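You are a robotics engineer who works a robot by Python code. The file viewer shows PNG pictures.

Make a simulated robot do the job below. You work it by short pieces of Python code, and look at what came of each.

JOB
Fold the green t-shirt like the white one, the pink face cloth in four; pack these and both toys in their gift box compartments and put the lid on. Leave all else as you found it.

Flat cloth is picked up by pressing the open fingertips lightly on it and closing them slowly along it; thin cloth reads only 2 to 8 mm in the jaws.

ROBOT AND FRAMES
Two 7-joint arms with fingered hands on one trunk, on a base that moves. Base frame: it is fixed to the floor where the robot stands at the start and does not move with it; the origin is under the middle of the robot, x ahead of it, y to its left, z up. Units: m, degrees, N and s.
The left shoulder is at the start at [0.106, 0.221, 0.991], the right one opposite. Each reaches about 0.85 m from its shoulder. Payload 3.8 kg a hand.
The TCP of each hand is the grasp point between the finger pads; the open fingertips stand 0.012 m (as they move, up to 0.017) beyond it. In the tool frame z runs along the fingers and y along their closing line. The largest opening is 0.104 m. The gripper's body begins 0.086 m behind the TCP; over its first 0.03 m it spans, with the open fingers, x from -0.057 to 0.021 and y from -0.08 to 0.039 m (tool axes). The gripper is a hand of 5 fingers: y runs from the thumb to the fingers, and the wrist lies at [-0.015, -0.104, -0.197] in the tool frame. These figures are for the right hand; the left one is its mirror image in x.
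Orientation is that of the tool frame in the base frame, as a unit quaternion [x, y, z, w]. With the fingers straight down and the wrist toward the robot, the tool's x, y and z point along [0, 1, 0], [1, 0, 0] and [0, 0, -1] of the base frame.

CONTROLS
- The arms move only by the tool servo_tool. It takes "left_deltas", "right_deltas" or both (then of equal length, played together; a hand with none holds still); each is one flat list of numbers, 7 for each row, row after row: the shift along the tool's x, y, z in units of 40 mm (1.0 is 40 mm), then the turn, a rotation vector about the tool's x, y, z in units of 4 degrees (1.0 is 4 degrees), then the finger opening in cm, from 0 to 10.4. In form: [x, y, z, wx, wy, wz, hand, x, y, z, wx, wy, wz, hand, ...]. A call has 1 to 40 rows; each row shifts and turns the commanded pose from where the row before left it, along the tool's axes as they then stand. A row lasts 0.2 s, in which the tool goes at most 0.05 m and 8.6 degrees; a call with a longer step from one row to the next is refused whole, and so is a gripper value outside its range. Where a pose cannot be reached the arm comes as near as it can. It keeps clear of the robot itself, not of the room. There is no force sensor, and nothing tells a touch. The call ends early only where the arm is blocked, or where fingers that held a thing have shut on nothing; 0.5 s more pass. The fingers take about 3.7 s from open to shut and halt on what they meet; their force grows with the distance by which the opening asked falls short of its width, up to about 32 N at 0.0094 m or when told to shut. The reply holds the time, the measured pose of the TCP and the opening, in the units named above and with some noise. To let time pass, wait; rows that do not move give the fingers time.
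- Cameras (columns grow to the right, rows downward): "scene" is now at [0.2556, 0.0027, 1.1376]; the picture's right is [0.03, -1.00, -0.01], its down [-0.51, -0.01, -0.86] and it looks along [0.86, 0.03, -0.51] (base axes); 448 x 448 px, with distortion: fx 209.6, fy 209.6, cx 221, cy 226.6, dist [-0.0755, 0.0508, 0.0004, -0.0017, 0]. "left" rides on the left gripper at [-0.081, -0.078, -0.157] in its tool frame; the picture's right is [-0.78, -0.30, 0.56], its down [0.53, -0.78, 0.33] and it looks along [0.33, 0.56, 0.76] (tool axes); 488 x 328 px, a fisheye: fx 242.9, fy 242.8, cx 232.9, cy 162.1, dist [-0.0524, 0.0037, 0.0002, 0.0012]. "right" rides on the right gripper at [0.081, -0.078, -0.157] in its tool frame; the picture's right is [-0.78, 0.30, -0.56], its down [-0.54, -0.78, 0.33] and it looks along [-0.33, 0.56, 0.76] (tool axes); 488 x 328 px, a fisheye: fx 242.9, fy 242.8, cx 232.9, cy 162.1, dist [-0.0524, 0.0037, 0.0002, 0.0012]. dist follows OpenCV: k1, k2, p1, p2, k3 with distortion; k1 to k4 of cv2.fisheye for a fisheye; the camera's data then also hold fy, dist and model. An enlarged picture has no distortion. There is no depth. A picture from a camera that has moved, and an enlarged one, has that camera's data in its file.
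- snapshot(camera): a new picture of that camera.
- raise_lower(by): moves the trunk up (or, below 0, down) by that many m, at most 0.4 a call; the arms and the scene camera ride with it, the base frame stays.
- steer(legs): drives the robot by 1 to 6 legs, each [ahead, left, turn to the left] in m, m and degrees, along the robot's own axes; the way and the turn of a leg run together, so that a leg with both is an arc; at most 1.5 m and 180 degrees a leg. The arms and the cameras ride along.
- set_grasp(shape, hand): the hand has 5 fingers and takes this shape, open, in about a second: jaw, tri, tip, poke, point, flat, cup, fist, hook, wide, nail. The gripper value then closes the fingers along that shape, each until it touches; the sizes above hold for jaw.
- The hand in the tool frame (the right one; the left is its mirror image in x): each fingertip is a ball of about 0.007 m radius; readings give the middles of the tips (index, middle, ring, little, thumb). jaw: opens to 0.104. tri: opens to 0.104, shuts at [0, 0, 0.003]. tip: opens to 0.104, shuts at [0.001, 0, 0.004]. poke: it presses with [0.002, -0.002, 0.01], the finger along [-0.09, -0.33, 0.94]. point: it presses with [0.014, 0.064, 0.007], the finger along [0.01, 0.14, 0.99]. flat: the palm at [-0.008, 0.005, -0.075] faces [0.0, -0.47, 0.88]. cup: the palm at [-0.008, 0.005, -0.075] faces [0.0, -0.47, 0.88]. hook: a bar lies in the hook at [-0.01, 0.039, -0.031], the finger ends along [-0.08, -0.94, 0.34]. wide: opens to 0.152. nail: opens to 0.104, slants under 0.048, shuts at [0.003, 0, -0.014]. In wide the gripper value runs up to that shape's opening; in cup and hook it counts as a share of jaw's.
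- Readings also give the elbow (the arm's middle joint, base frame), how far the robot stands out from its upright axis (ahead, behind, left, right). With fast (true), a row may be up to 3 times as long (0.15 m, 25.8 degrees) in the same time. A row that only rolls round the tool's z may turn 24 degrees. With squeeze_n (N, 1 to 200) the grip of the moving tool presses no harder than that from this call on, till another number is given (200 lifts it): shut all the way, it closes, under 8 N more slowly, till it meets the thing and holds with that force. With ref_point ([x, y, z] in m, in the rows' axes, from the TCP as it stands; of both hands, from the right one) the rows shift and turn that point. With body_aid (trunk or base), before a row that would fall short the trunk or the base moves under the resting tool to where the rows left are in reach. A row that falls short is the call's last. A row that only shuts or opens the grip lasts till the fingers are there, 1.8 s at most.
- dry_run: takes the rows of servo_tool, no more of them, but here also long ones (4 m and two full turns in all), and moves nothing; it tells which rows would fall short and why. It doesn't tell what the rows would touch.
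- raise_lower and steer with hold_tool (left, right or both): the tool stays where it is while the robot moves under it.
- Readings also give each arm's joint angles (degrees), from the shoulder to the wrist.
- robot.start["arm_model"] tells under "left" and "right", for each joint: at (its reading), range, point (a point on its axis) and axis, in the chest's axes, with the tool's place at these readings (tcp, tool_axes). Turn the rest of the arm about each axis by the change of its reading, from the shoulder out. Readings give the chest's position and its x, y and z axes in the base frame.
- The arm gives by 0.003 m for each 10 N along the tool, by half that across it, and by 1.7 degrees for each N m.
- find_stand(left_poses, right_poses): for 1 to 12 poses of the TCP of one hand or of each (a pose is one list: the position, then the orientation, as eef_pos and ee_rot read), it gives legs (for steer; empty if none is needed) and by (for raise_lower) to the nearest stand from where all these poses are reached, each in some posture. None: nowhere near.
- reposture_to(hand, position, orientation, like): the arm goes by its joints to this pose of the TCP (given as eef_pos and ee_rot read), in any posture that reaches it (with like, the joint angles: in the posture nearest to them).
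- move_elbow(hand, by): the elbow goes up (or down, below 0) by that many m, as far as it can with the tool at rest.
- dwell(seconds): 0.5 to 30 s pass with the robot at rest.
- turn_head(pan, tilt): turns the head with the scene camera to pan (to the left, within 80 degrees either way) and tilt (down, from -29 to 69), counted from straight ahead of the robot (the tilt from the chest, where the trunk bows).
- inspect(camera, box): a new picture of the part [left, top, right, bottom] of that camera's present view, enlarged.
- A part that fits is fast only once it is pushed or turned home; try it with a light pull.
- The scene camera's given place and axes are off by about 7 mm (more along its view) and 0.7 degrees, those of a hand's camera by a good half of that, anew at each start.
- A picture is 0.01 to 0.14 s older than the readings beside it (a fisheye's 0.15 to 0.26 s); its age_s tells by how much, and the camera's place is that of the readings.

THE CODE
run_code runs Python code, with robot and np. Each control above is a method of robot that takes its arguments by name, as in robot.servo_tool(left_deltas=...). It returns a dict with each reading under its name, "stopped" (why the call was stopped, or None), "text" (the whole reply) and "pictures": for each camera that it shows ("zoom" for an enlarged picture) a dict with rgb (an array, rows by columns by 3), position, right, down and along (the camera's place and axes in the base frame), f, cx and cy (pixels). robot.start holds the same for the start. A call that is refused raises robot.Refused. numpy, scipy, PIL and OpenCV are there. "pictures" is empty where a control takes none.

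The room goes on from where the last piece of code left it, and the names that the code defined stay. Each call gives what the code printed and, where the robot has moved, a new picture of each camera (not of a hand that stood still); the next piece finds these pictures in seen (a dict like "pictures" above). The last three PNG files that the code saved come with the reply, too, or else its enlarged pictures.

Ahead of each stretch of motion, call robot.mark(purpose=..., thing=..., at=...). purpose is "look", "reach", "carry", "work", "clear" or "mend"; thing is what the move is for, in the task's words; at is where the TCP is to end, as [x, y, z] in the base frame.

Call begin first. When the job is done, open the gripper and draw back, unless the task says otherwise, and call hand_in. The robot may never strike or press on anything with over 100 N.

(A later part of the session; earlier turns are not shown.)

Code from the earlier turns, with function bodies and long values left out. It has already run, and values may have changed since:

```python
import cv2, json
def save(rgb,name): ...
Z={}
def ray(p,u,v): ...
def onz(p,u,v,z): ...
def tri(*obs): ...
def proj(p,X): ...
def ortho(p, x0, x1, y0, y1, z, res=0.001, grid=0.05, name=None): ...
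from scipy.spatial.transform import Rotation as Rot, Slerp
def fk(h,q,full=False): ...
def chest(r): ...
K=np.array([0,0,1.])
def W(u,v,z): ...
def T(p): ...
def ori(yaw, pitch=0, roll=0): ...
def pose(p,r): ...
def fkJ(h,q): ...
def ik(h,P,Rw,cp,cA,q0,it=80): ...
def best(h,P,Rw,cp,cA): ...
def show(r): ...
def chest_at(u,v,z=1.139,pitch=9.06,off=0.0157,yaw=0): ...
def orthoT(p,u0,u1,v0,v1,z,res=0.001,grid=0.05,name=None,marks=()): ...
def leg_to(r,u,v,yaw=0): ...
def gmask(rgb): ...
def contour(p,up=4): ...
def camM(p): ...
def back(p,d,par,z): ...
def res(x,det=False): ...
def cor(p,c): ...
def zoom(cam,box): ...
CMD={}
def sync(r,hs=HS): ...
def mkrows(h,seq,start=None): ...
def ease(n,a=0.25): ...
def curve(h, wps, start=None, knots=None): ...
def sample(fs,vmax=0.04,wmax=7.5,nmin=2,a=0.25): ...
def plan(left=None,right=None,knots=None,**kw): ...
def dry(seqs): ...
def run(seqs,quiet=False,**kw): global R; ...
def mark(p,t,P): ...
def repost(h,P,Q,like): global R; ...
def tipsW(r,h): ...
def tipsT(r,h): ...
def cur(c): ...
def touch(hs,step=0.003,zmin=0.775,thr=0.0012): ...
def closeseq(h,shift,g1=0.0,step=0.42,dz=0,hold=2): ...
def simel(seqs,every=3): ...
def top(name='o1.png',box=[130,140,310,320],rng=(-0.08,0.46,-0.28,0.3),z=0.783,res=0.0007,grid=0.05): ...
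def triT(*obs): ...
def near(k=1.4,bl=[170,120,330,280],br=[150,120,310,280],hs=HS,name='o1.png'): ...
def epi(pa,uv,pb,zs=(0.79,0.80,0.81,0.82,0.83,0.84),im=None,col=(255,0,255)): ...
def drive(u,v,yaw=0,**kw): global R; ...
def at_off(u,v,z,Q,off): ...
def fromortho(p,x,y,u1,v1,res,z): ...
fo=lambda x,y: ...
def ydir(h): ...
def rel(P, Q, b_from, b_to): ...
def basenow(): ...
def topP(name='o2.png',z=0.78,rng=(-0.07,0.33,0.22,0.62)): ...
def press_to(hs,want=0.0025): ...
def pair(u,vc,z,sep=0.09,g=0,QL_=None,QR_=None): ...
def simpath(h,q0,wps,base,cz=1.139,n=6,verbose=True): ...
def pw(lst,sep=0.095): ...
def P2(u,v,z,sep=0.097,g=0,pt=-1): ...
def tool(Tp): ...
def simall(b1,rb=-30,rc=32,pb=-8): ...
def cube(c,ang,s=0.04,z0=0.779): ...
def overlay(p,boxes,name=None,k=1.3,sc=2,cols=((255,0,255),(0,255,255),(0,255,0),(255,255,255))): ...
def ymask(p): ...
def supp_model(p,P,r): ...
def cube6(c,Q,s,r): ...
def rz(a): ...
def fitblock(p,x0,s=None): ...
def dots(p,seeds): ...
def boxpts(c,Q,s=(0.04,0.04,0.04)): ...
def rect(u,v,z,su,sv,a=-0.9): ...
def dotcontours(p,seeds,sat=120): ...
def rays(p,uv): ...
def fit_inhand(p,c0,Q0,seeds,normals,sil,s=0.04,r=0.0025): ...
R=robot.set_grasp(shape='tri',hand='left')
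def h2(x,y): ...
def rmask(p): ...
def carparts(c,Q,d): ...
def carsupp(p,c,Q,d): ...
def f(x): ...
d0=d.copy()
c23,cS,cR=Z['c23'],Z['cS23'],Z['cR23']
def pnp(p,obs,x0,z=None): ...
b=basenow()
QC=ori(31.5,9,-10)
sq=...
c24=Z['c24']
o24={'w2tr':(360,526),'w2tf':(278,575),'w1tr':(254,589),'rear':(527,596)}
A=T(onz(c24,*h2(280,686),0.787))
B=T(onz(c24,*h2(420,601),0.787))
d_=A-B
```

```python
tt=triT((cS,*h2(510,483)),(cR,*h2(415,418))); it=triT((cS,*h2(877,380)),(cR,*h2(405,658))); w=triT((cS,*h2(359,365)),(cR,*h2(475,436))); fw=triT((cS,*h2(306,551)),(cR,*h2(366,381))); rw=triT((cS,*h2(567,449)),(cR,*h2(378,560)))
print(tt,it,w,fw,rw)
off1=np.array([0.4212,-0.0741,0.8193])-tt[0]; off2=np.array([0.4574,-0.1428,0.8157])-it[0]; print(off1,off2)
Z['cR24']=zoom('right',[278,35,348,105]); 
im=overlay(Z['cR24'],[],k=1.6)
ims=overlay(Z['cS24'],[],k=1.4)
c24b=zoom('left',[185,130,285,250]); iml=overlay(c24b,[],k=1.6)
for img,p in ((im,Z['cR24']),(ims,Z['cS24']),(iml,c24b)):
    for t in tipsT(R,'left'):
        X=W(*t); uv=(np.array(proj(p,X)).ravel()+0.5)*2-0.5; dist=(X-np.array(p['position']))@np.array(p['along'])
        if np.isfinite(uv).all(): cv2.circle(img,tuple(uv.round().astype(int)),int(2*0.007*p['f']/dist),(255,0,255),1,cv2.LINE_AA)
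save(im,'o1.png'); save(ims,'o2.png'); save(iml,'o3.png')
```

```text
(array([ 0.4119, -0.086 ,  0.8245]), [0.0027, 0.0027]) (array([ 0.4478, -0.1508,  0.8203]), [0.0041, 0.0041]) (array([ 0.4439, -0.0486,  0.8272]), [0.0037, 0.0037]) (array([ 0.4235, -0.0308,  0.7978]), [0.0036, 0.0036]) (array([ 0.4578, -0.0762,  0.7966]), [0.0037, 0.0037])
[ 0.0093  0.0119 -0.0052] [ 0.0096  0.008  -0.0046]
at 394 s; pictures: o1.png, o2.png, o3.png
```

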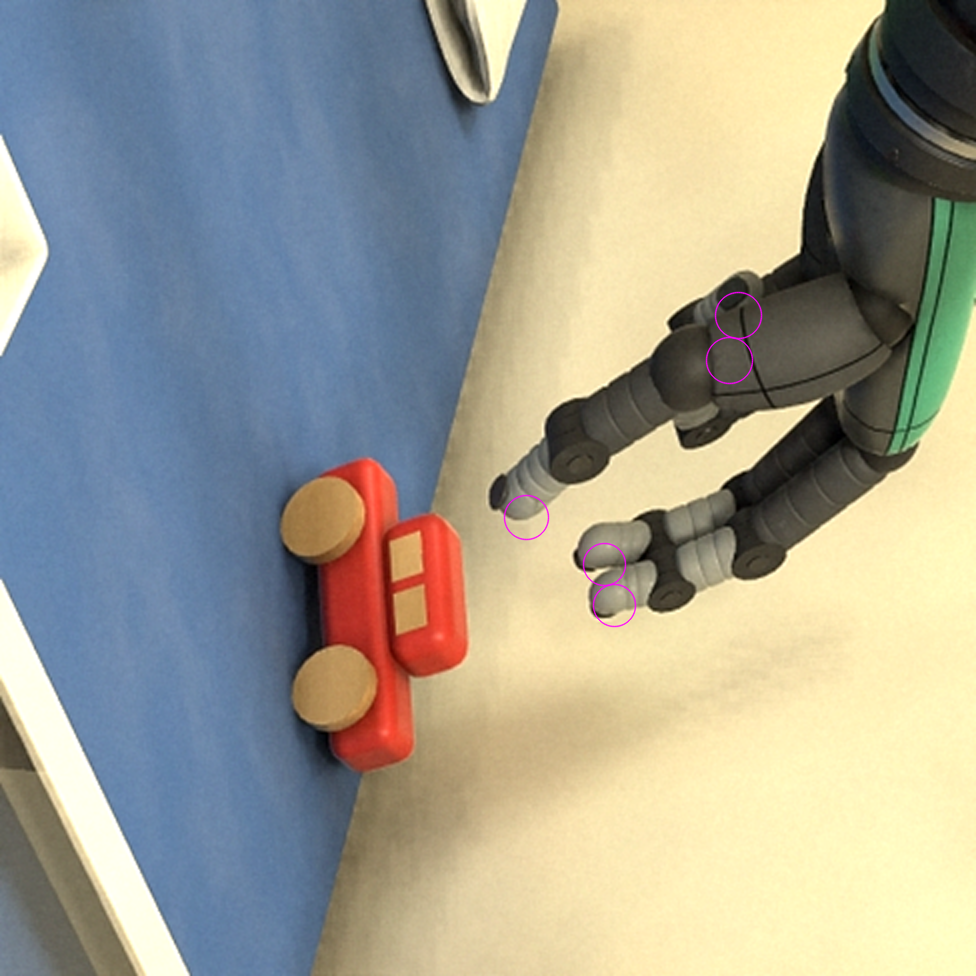

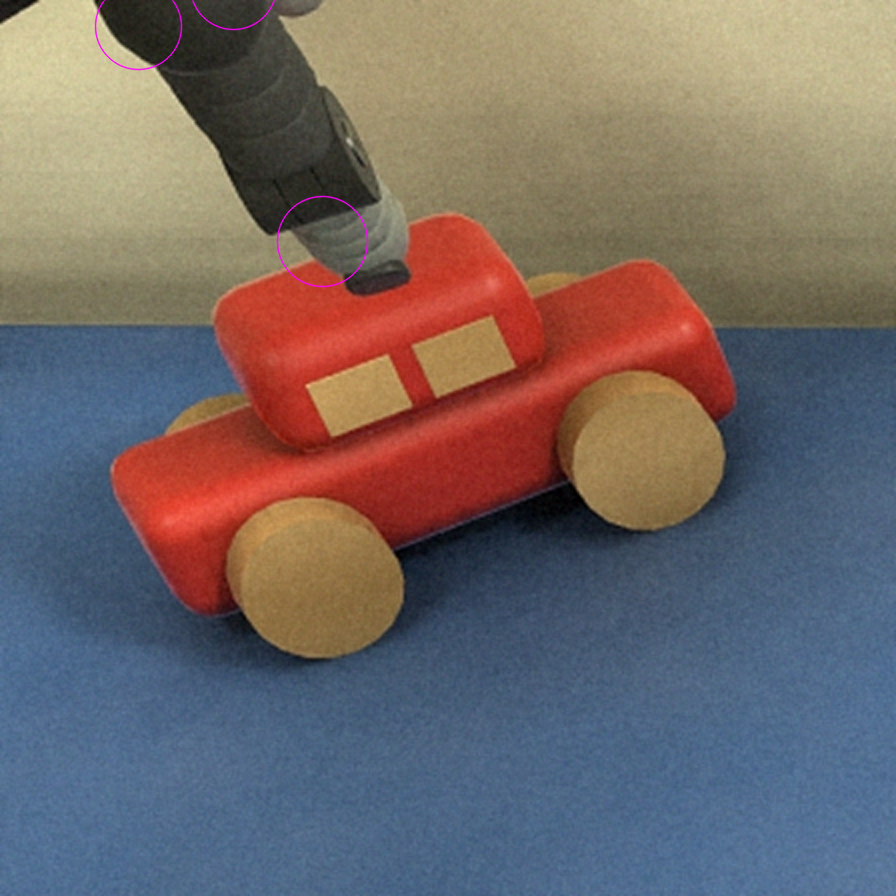

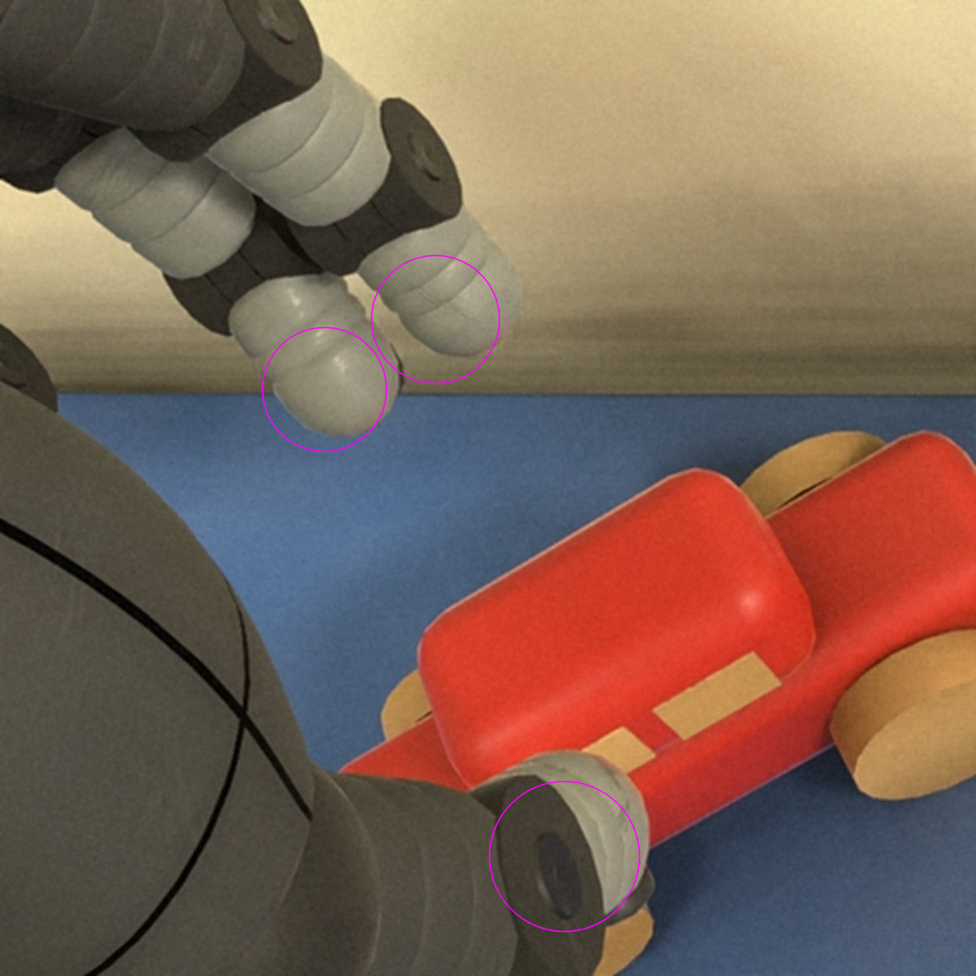

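```python
QC=ori(36.3,9,-10)
PC=W(0.4645,-0.0338,0.8208)
sq=plan(left=[(PC+0.022*K,QC,4.3),(PC,QC,4.3)],knots=[0,0.55,1],vmax=0.009)
mark('reach','red toy car',PC)
run(sq)
Z['c25']=zoom('left',[185,130,305,250]); save(overlay(Z['c25'],[],k=1.6),'o1.png')
Z['cR25']=zoom('right',[278,45,348,115]); save(overlay(Z['cR25'],[],k=1.6),'o2.png')
Z['cS25']=zoom('scene',[98,130,142,174]); save(overlay(Z['cS25'],[],k=1.4),'o3.png')
```

```text
left t 395.5 T [ 0.4633 -0.0341  0.8208] err mm [-1.2 -0.3  0. ] rot [ 0.2  0.1 -0.2] w 0.0435 
   tips [[-0.0067, 0.0283, 0.0037], [0.0092, 0.0289, 0.0034], [0.0254, -0.007, -0.0558], [-0.0005, -0.0303, 0.0032]] 
   q [71.0, 33.9, -60.0, 53.1, 28.4, -52.9, 66.1] elb [ 0.004 -0.021  1.028]
at 396 s; pictures: scene, left, o1.png, o2.png, o3.png
```

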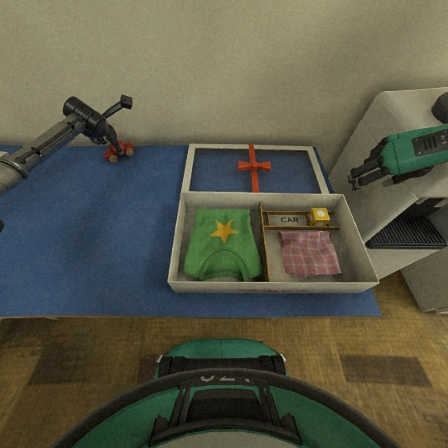

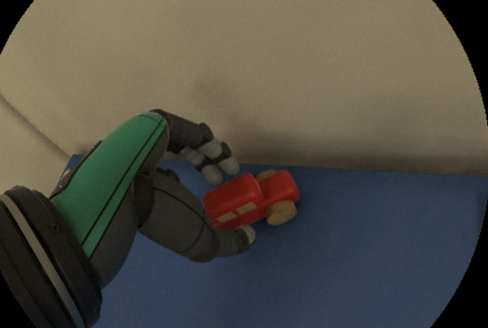

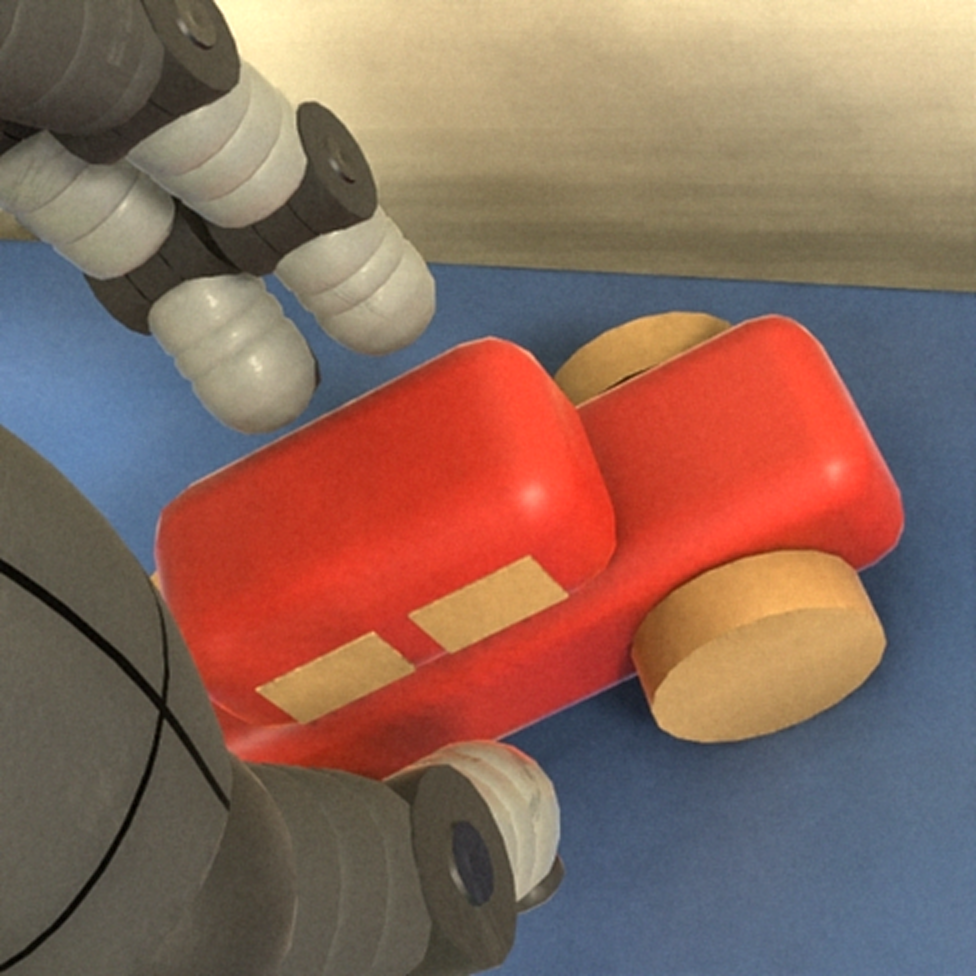

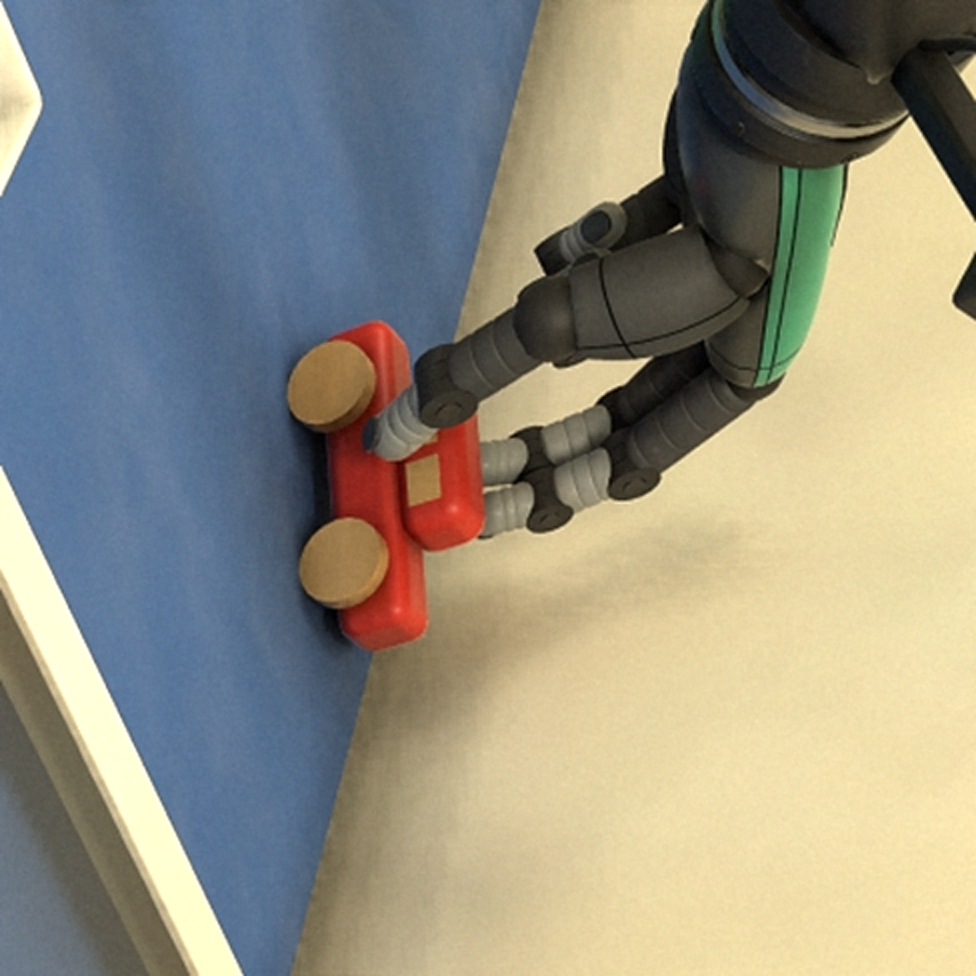

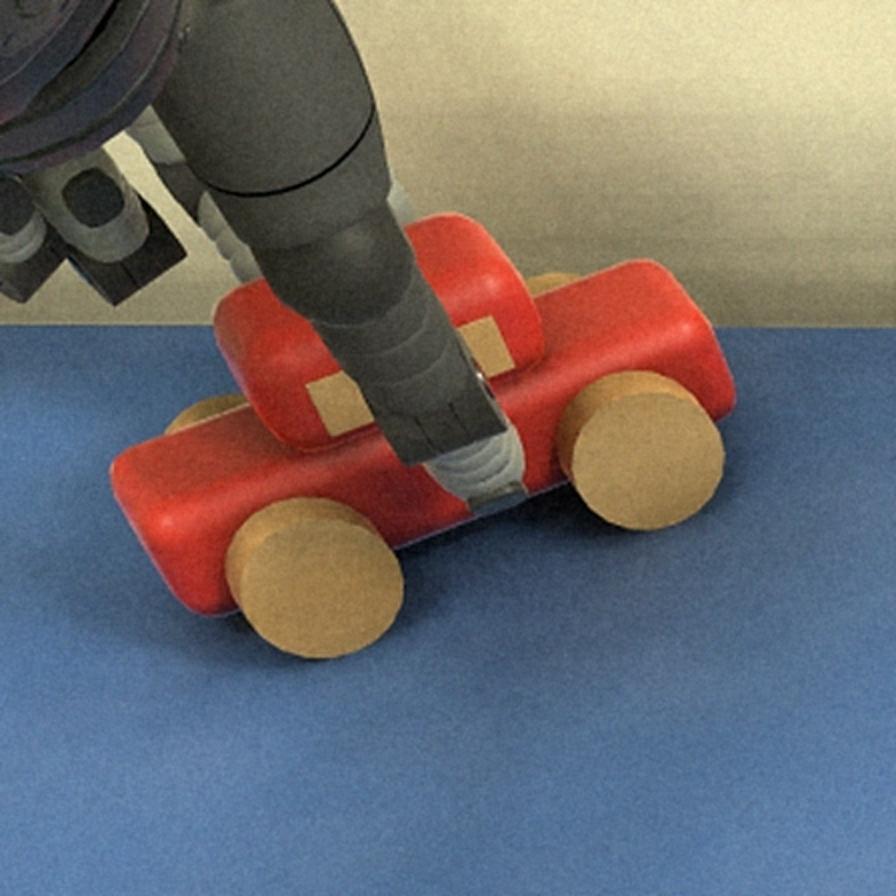

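```python
a,b=Z['cS25'],Z['cR25']
tt=triT((a,*h2(485,460)),(b,*h2(395,438))); w1=triT((a,*h2(493,317)),(b,*h2(440,498))); w2=triT((a,*h2(513,366)),(b,*h2(410,505)))
tp=np.array(tipsT(R,'left')); off=tp[4]-tt[0]; print(tt,w1,w2,off); print('w2tr',w1[0]+off,'w2br',w2[0]+off); print(np.round(tp,4))
print('left 2-view',triT((Z['c25'],*h2(530,555)),(Z['c24'],*h2(360,526))),triT((Z['c25'],*h2(409,616)),(Z['c24'],*h2(278,575))))
```

```text
(array([ 0.4282, -0.0658,  0.8209]), [0.0019, 0.0019]) (array([ 0.4545, -0.0629,  0.8269]), [0.0034, 0.0034]) (array([ 0.4535, -0.063 ,  0.8181]), [0.0036, 0.0036]) [ 0.012   0.0134 -0.0078]
w2tr [ 0.4665 -0.0495  0.8191] w2br [ 0.4655 -0.0496  0.8103]
[[ 0.4904 -0.0231  0.8227]
 [ 0.4818 -0.0098  0.8204]
 [ 0.4309 -0.0149  0.8697]
 [ 0.4221 -0.0064  0.8736]
 [ 0.4402 -0.0524  0.8131]]
left 2-view (array([ 0.4686, -0.0507,  0.8172]), [0.0005, 0.0005]) (array([ 0.4596, -0.0406,  0.8192]), [0.0005, 0.0005])
at 396 s; pictures: none, as the robot has not moved
```

```python
QCc=ori(36.3,5,-6); sl=Slerp([0,1],Rot.concatenate([QC,QCc])); PCc=W(0.4652,-0.0333,0.8200)
gs=[3.9,3.5,3.15,2.8,2.5,2.2,1.8,1.0,0.5,0.5]
cs=[(PC+(PCc-PC)*min(1,(i+1)/3),sl(min(1,(i+1)/3)),g) for i,g in enumerate(gs)]
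run({'left':cs},squeeze_n=12)
Z['c26']=zoom('left',[185,130,305,250]); save(overlay(Z['c26'],[],k=1.6),'o1.png')
Z['cR26']=zoom('right',[278,45,348,115]); save(overlay(Z['cR26'],[],k=1.6),'o2.png')
R26=R
```

```text
left t 398.2 T [ 0.4645 -0.0337  0.8208] err mm [-0.7 -0.4  0.8] rot [ 0.  -0.1 -0.2] w 0.025 
   tips [[-0.0078, 0.0205, 0.0038], [0.0091, 0.0197, 0.0032], [0.0251, -0.0048, -0.0654], [-0.0008, -0.0158, 0.0017]] 
   q [74.5, 29.4, -60.1, 45.0, 31.6, -56.1, 59.8] elb [ 0.02  -0.041  1.038]
at 398 s; pictures: scene, left, o1.png, o2.png
```

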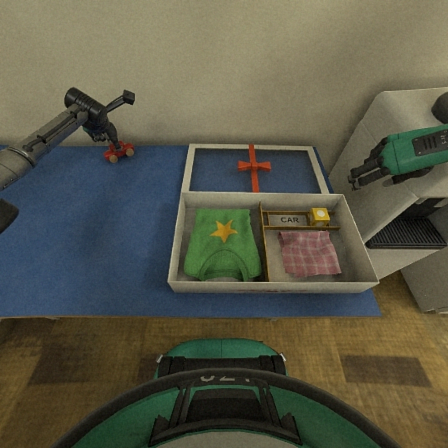

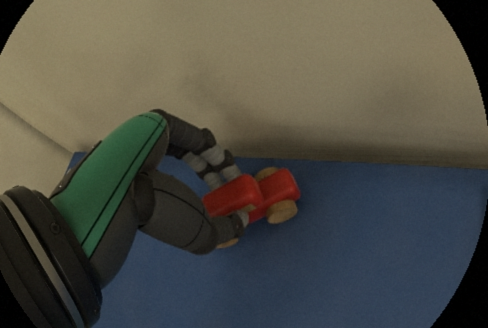

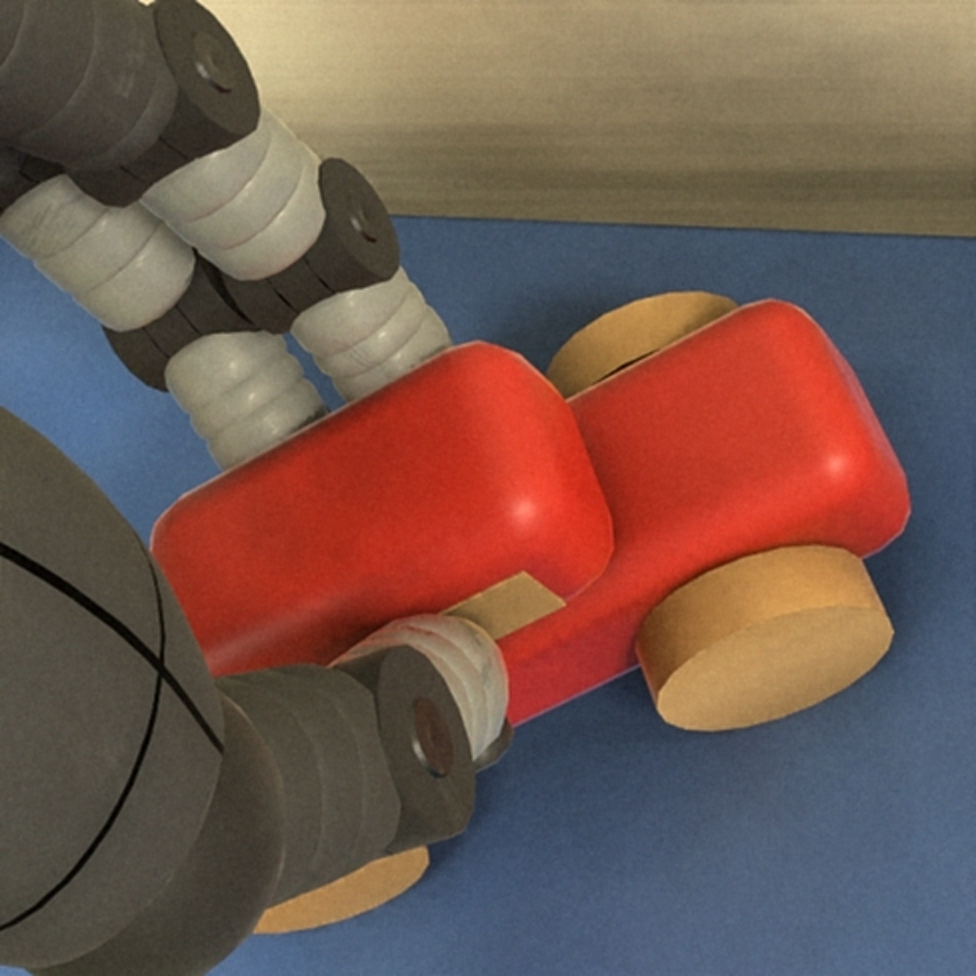

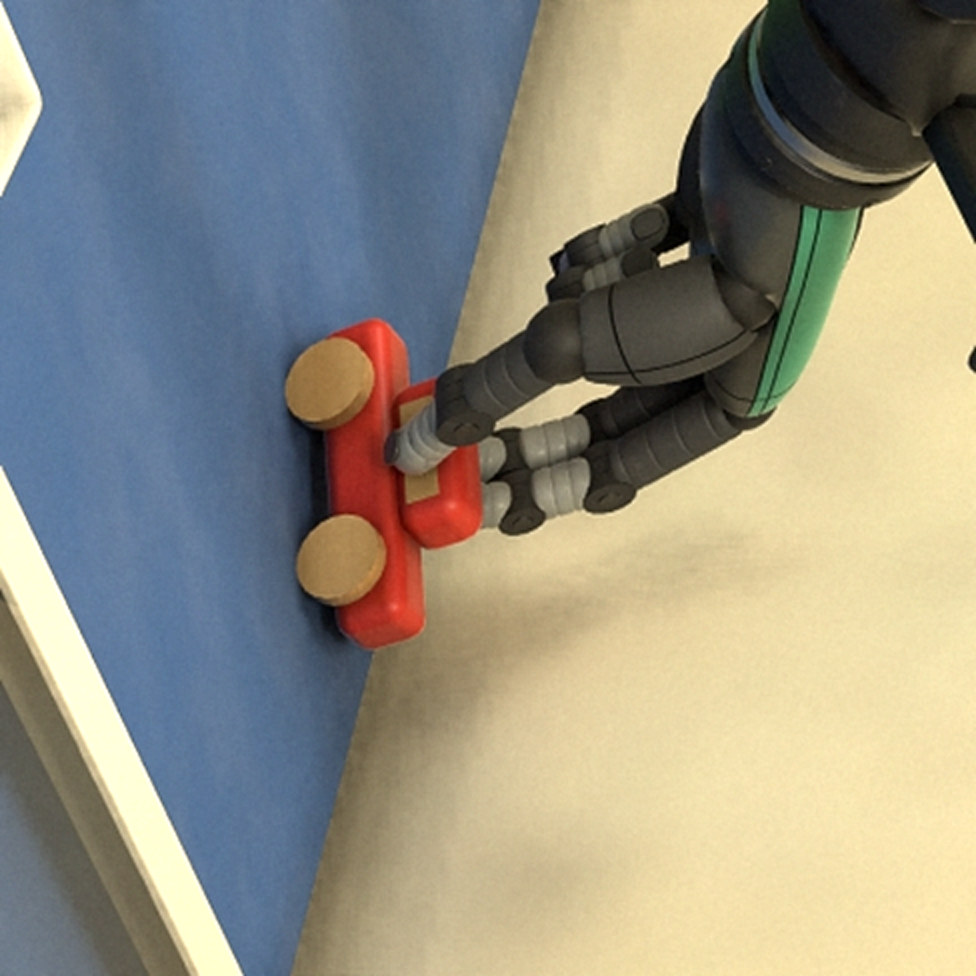

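```python
QC2=ori(-1.1,5,-6)
sq=plan(left=[(W(0.459,-0.037,0.862),QCc,0.5),(W(0.41,-0.15,0.912),ori(28,5,-6),0.5),(W(0.25,-0.44,0.915),ori(6,5,-6),0.5),(W(0.179,-0.560,0.895),QC2,0.5)],vmax=0.035)
print(len(sq['left'])); dry(sq); simel(sq)
print([np.round(T(s[0]),3).tolist() for s in sq['left'][-9:]])
```

```text
29
dry 29 every row is in reach
left fingertips at the last pose, as now bent (base frame): [[0.866, -0.682, 0.895], [0.865, -0.666, 0.894], [0.831, -0.646, 0.957], [0.829, -0.634, 0.962], [0.83, -0.678, 0.893]]
left elbow min z 1.012 end [ 0.034 -0.201  1.012] margin 20 err 0.2 q [ 73.  -2. -78.  95.  22. -95.  84.]
[[0.248, -0.443, 0.915], [0.234, -0.468, 0.913], [0.22, -0.492, 0.91], [0.207, -0.513, 0.906], [0.197, -0.53, 0.902], [0.189, -0.543, 0.899], [0.184, -0.552, 0.897], [0.181, -0.557, 0.896], [0.179, -0.56, 0.895]]
at 398 s; pictures: scene
```

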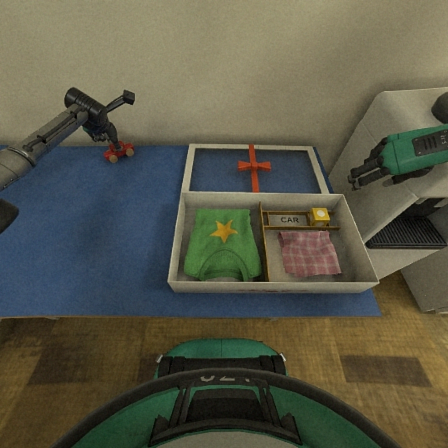

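```python
mark('carry','red toy car',W(0.178,-0.564,0.826))
run(sq)
Z['c27']=zoom('left',[185,130,305,250]); Z['k27']=zoom('left',[200,150,370,320]); save(overlay(Z['k27'],[rect(0.178,-0.564,0.797,0.046,0.106)],k=1.5),'o1.png')
Z['cR27']=zoom('right',[160,40,290,170]); save(overlay(Z['cR27'],[rect(0.176,-0.564,0.797,0.046,0.106)],k=1.5),'o2.png')
save(np.hstack([np.clip(Z[k]['rgb']*1.5,0,255).astype(np.uint8) for k in ('c26','c27')]),'o3.png')
R27=R
```

```text
left t 404.5 T [ 0.1786 -0.5598  0.8959] err mm [-0.4  0.2  0.9] rot [-0.  -0.1 -0.3] w 0.0246 
   tips [[-0.0083, 0.0185, 0.0036], [0.0091, 0.0197, 0.0032], [0.025, -0.0043, -0.0663], [0.0006, -0.0173, 0.0017]] 
   q [73.7, -1.7, -78.2, 94.9, 23.0, -95.2, 84.8] elb [ 0.036 -0.199  1.016]
at 404 s; pictures: scene, left, o1.png, o2.png, o3.png
```

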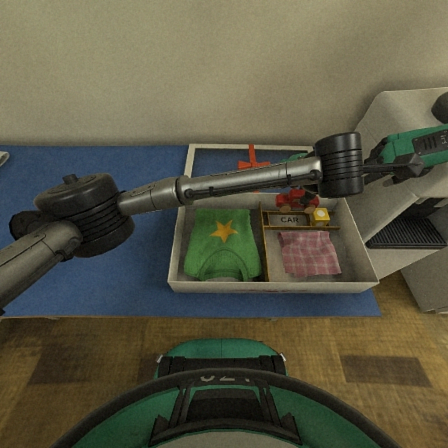

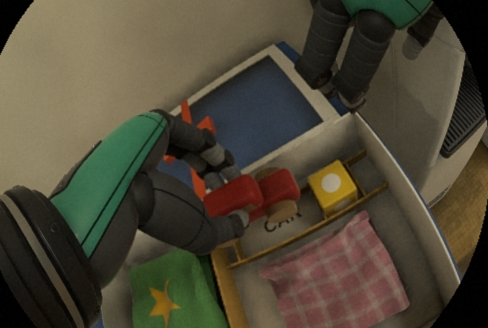

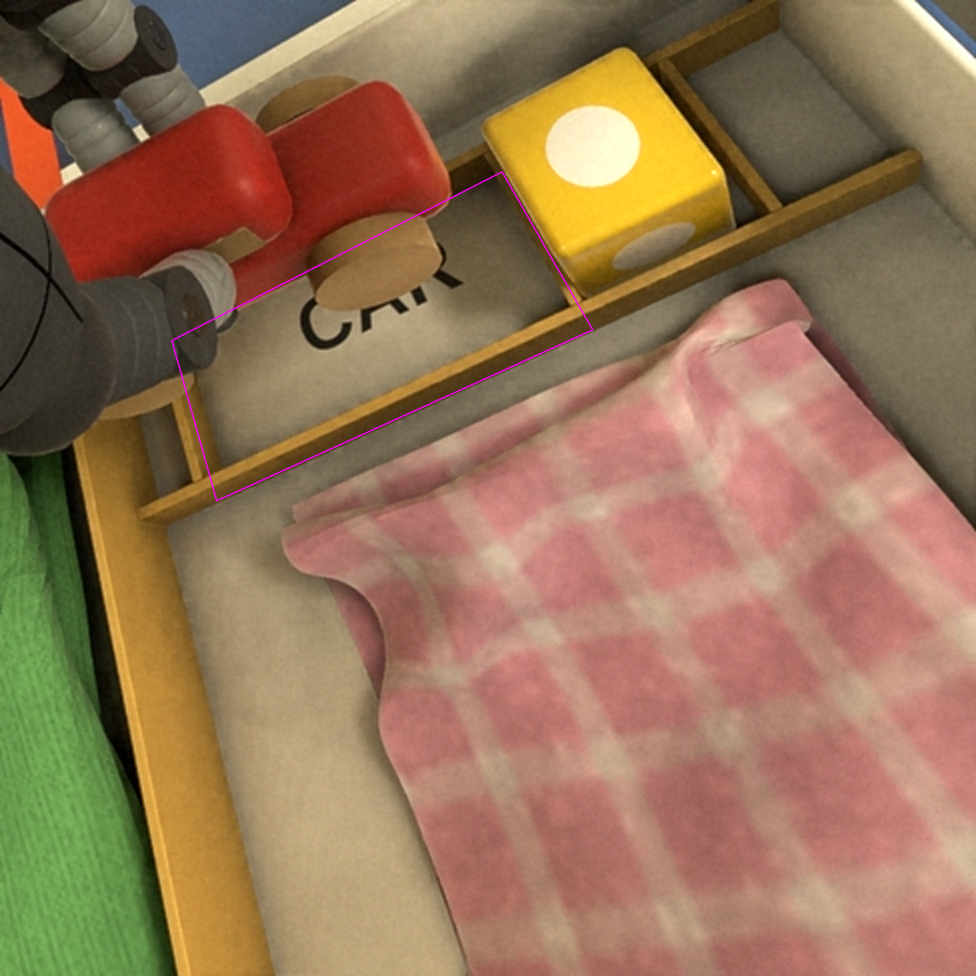

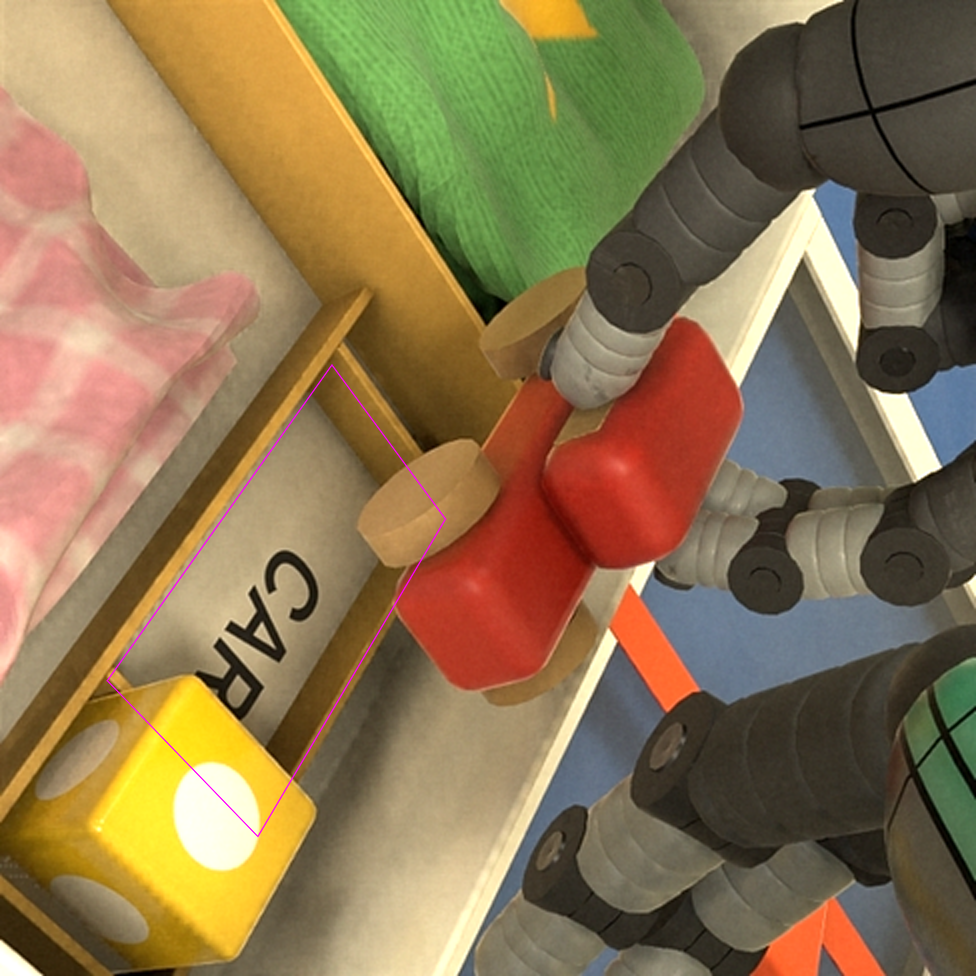

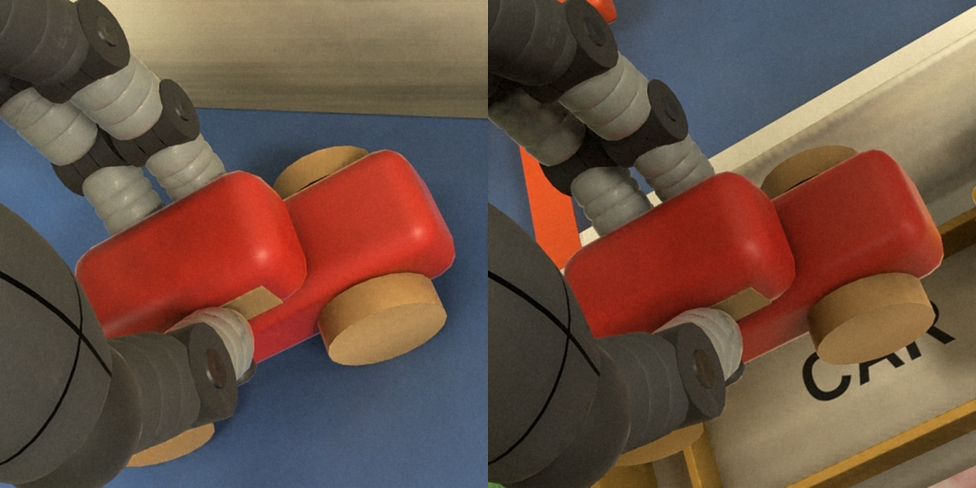

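```python
L_,R_=Z['k27'],Z['cR27']
nl=triT((L_,*h2(203,474)),(R_,*h2(338,350))); nr=triT((L_,*h2(573,306)),(R_,*h2(105,678))); rw=triT((L_,*h2(380,279)),(R_,*h2(411,489)))
print(nl,nr,rw)
print('w2 br',triT((L_,*h2(266,241)),(R_,*h2(553,446))))
def head(p,a,b,z):
    A=T(onz(p,*h2(*a),z));B=T(onz(p,*h2(*b),z)); d_=A-B; return round(float(np.degrees(np.arctan2(d_[1],d_[0]))),1)
print('rail L',head(L_,(203,474),(573,306),0.795),'rail R',head(R_,(338,350),(105,678),0.797))
print('car L roof',head(Z['c27'],(185,494),(450,350),0.90),'body',head(Z['c27'],(575,398),(745,305),0.88),'sill',head(Z['c27'],(512,725),(635,666),0.86))
print('car R wheels',head(R_,(532,311),(411,489),0.866),'roof',head(R_,(742,415),(683,540),0.9))
Z['cS27']=zoom('scene',[262,178,336,240]); save(overlay(Z['cS27'],[],k=1.4),'o1.png')
```

```text
(array([ 0.1562, -0.5117,  0.803 ]), [0.0051, 0.0051]) (array([ 0.157 , -0.6149,  0.795 ]), [0.0043, 0.0043]) (array([ 0.1553, -0.5883,  0.8666]), [0.0045, 0.0045])
w2 br (array([ 0.1626, -0.5763,  0.8889]), [0.0042, 0.0042])
rail L 88.6 rail R 89.2
car L roof 87.3 body 88.5 sill 87.7
car R wheels 87.2 roof 88.5
at 404 s; pictures: o1.png
```

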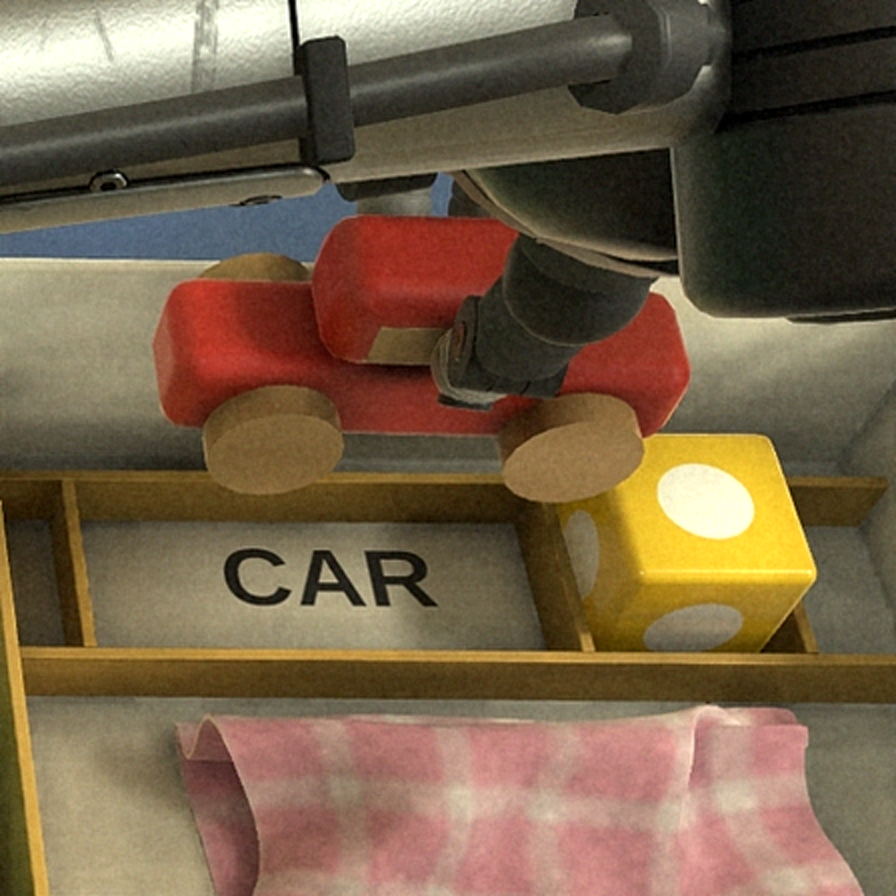

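```python
QC3=Rot.from_euler('z',1.1,degrees=True)*QC2
sq=plan(left=[(W(0.183,-0.5638,0.8495),QC3,0.5)],vmax=0.012)
run(sq)
Z['k28']=zoom('left',[205,150,335,280]); save(overlay(Z['k28'],[],k=1.6),'o1.png')
Z['cR28']=zoom('right',[160,60,260,160]); save(overlay(Z['cR28'],[],k=1.5),'o2.png')
Z['cS28']=zoom('scene',[262,185,326,240]); save(overlay(Z['cS28'],[],k=1.4),'o3.png')
```

```text
left t 405.9 T [ 0.1826 -0.5641  0.8509] err mm [-0.4 -0.3  1.4] rot [-0.1 -0.1 -0.3] w 0.0232 
   tips [[-0.0091, 0.0192, 0.0036], [0.0095, 0.0205, 0.0047], [0.025, -0.0043, -0.0663], [0.0006, -0.0171, 0.0021]] 
   q [74.0, -1.9, -84.8, 90.8, 23.1, -89.8, 90.1] elb [ 0.036 -0.202  1.015]
at 406 s; pictures: scene, left, o1.png, o2.png, o3.png
```

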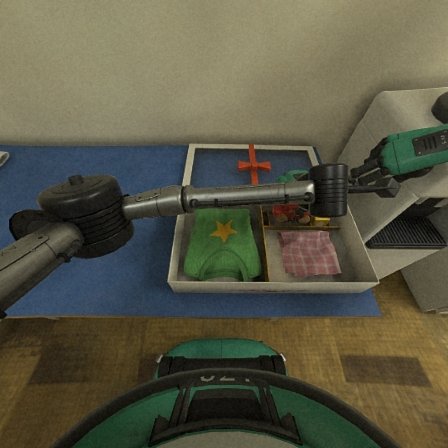

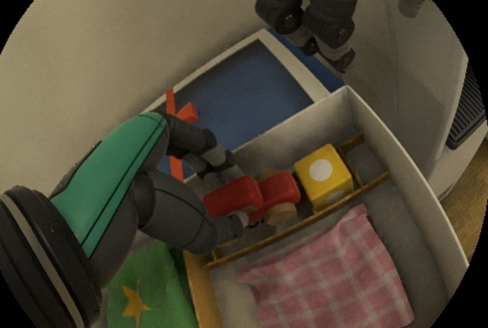

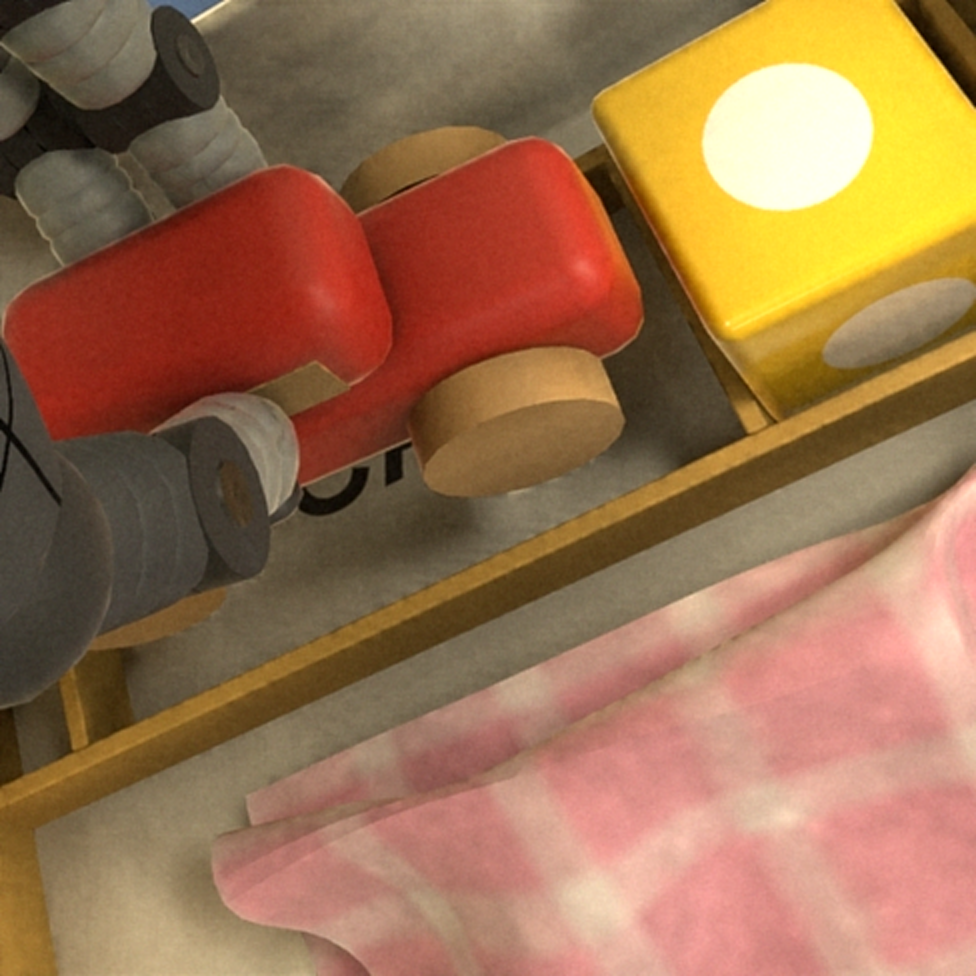

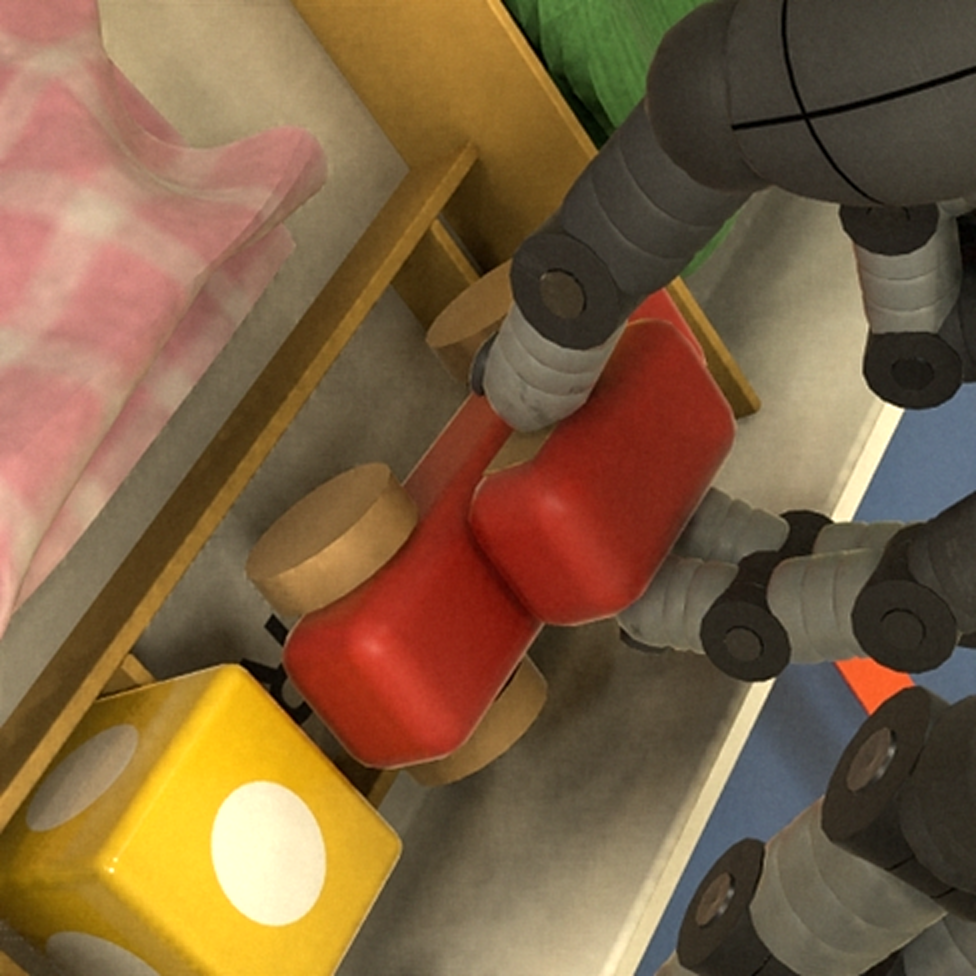

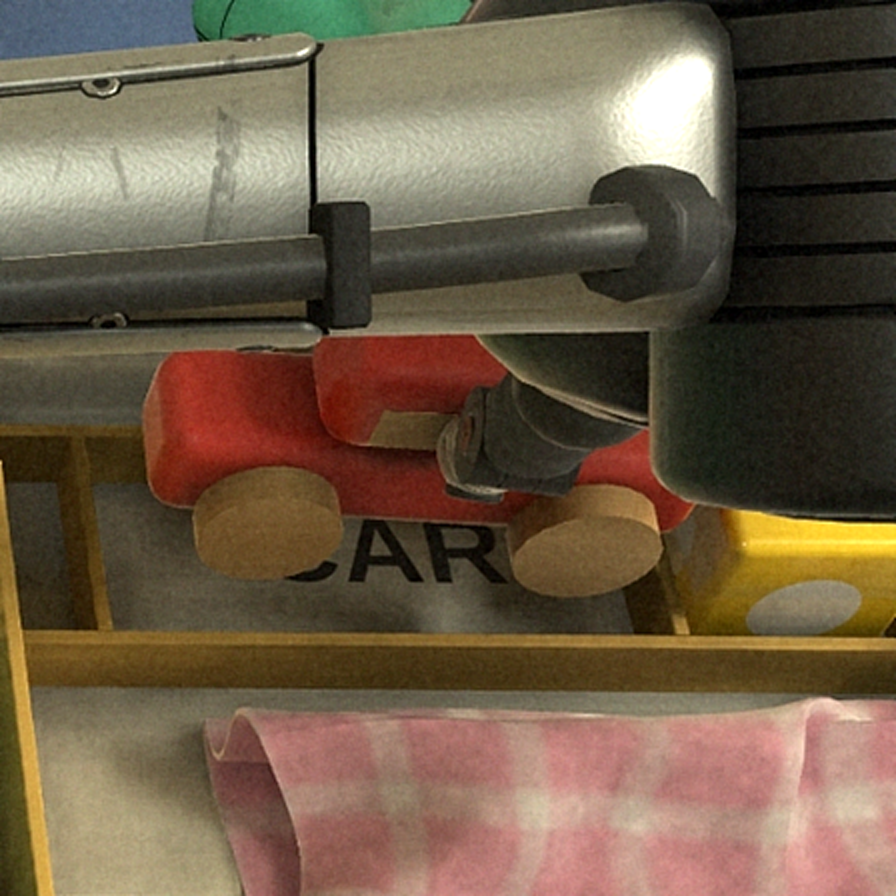

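```python
Z['c28']=zoom('left',[185,130,305,250])
a=Z['c27']['rgb'].astype(float); b=Z['c28']['rgb'].astype(float)
mix=np.stack([a[...,0],b[...,0],b[...,0]],-1); save(np.clip(cv2.resize(mix,None,fx=2,fy=2)*1.6,0,255).astype(np.uint8),'o1.png')
L_,R_,S_=Z['k28'],Z['cR28'],Z['cS28']
for nm,o in (('L+R',(0,1)),('S+R',(2,1)),('S+L',(2,0))):
    ob={'nl':[(L_,88,743),(R_,430,228),(S_,112,631)],'nr':[(L_,748,435),(R_,128,655),(S_,672,635)],'rear':[(L_,523,449),(R_,319,526),(S_,586,555)],'front':[None,(R_,488,304),(S_,269,539)]}
    out={}
    for k,v in ob.items():
        if v[o[0]] is None or v[o[1]] is None: continue
        out[k]=triT(*[(v[i][0],*h2(v[i][1],v[i][2])) for i in o])
    print(nm,{k:(v[0].round(4).tolist(),v[1][0]) for k,v in out.items()})
```

```text
L+R {'nl': ([0.1549, -0.5132, 0.8046], 0.0046), 'nr': ([0.156, -0.6145, 0.7987], 0.0047), 'rear': ([0.1579, -0.5921, 0.824], 0.0041)}
S+R {'nl': ([0.1547, -0.5095, 0.8028], 0.0038), 'nr': ([0.1543, -0.6148, 0.8011], 0.0041), 'rear': ([0.1572, -0.5912, 0.8242], 0.0035), 'front': ([0.1604, -0.5341, 0.825], 0.0034)}
S+L {'nl': ([0.1611, -0.5102, 0.8], 0.0002), 'nr': ([0.1598, -0.6151, 0.8008], 0.0005), 'rear': ([0.1623, -0.592, 0.8232], 0.0003)}
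at 406 s; pictures: o1.png
```

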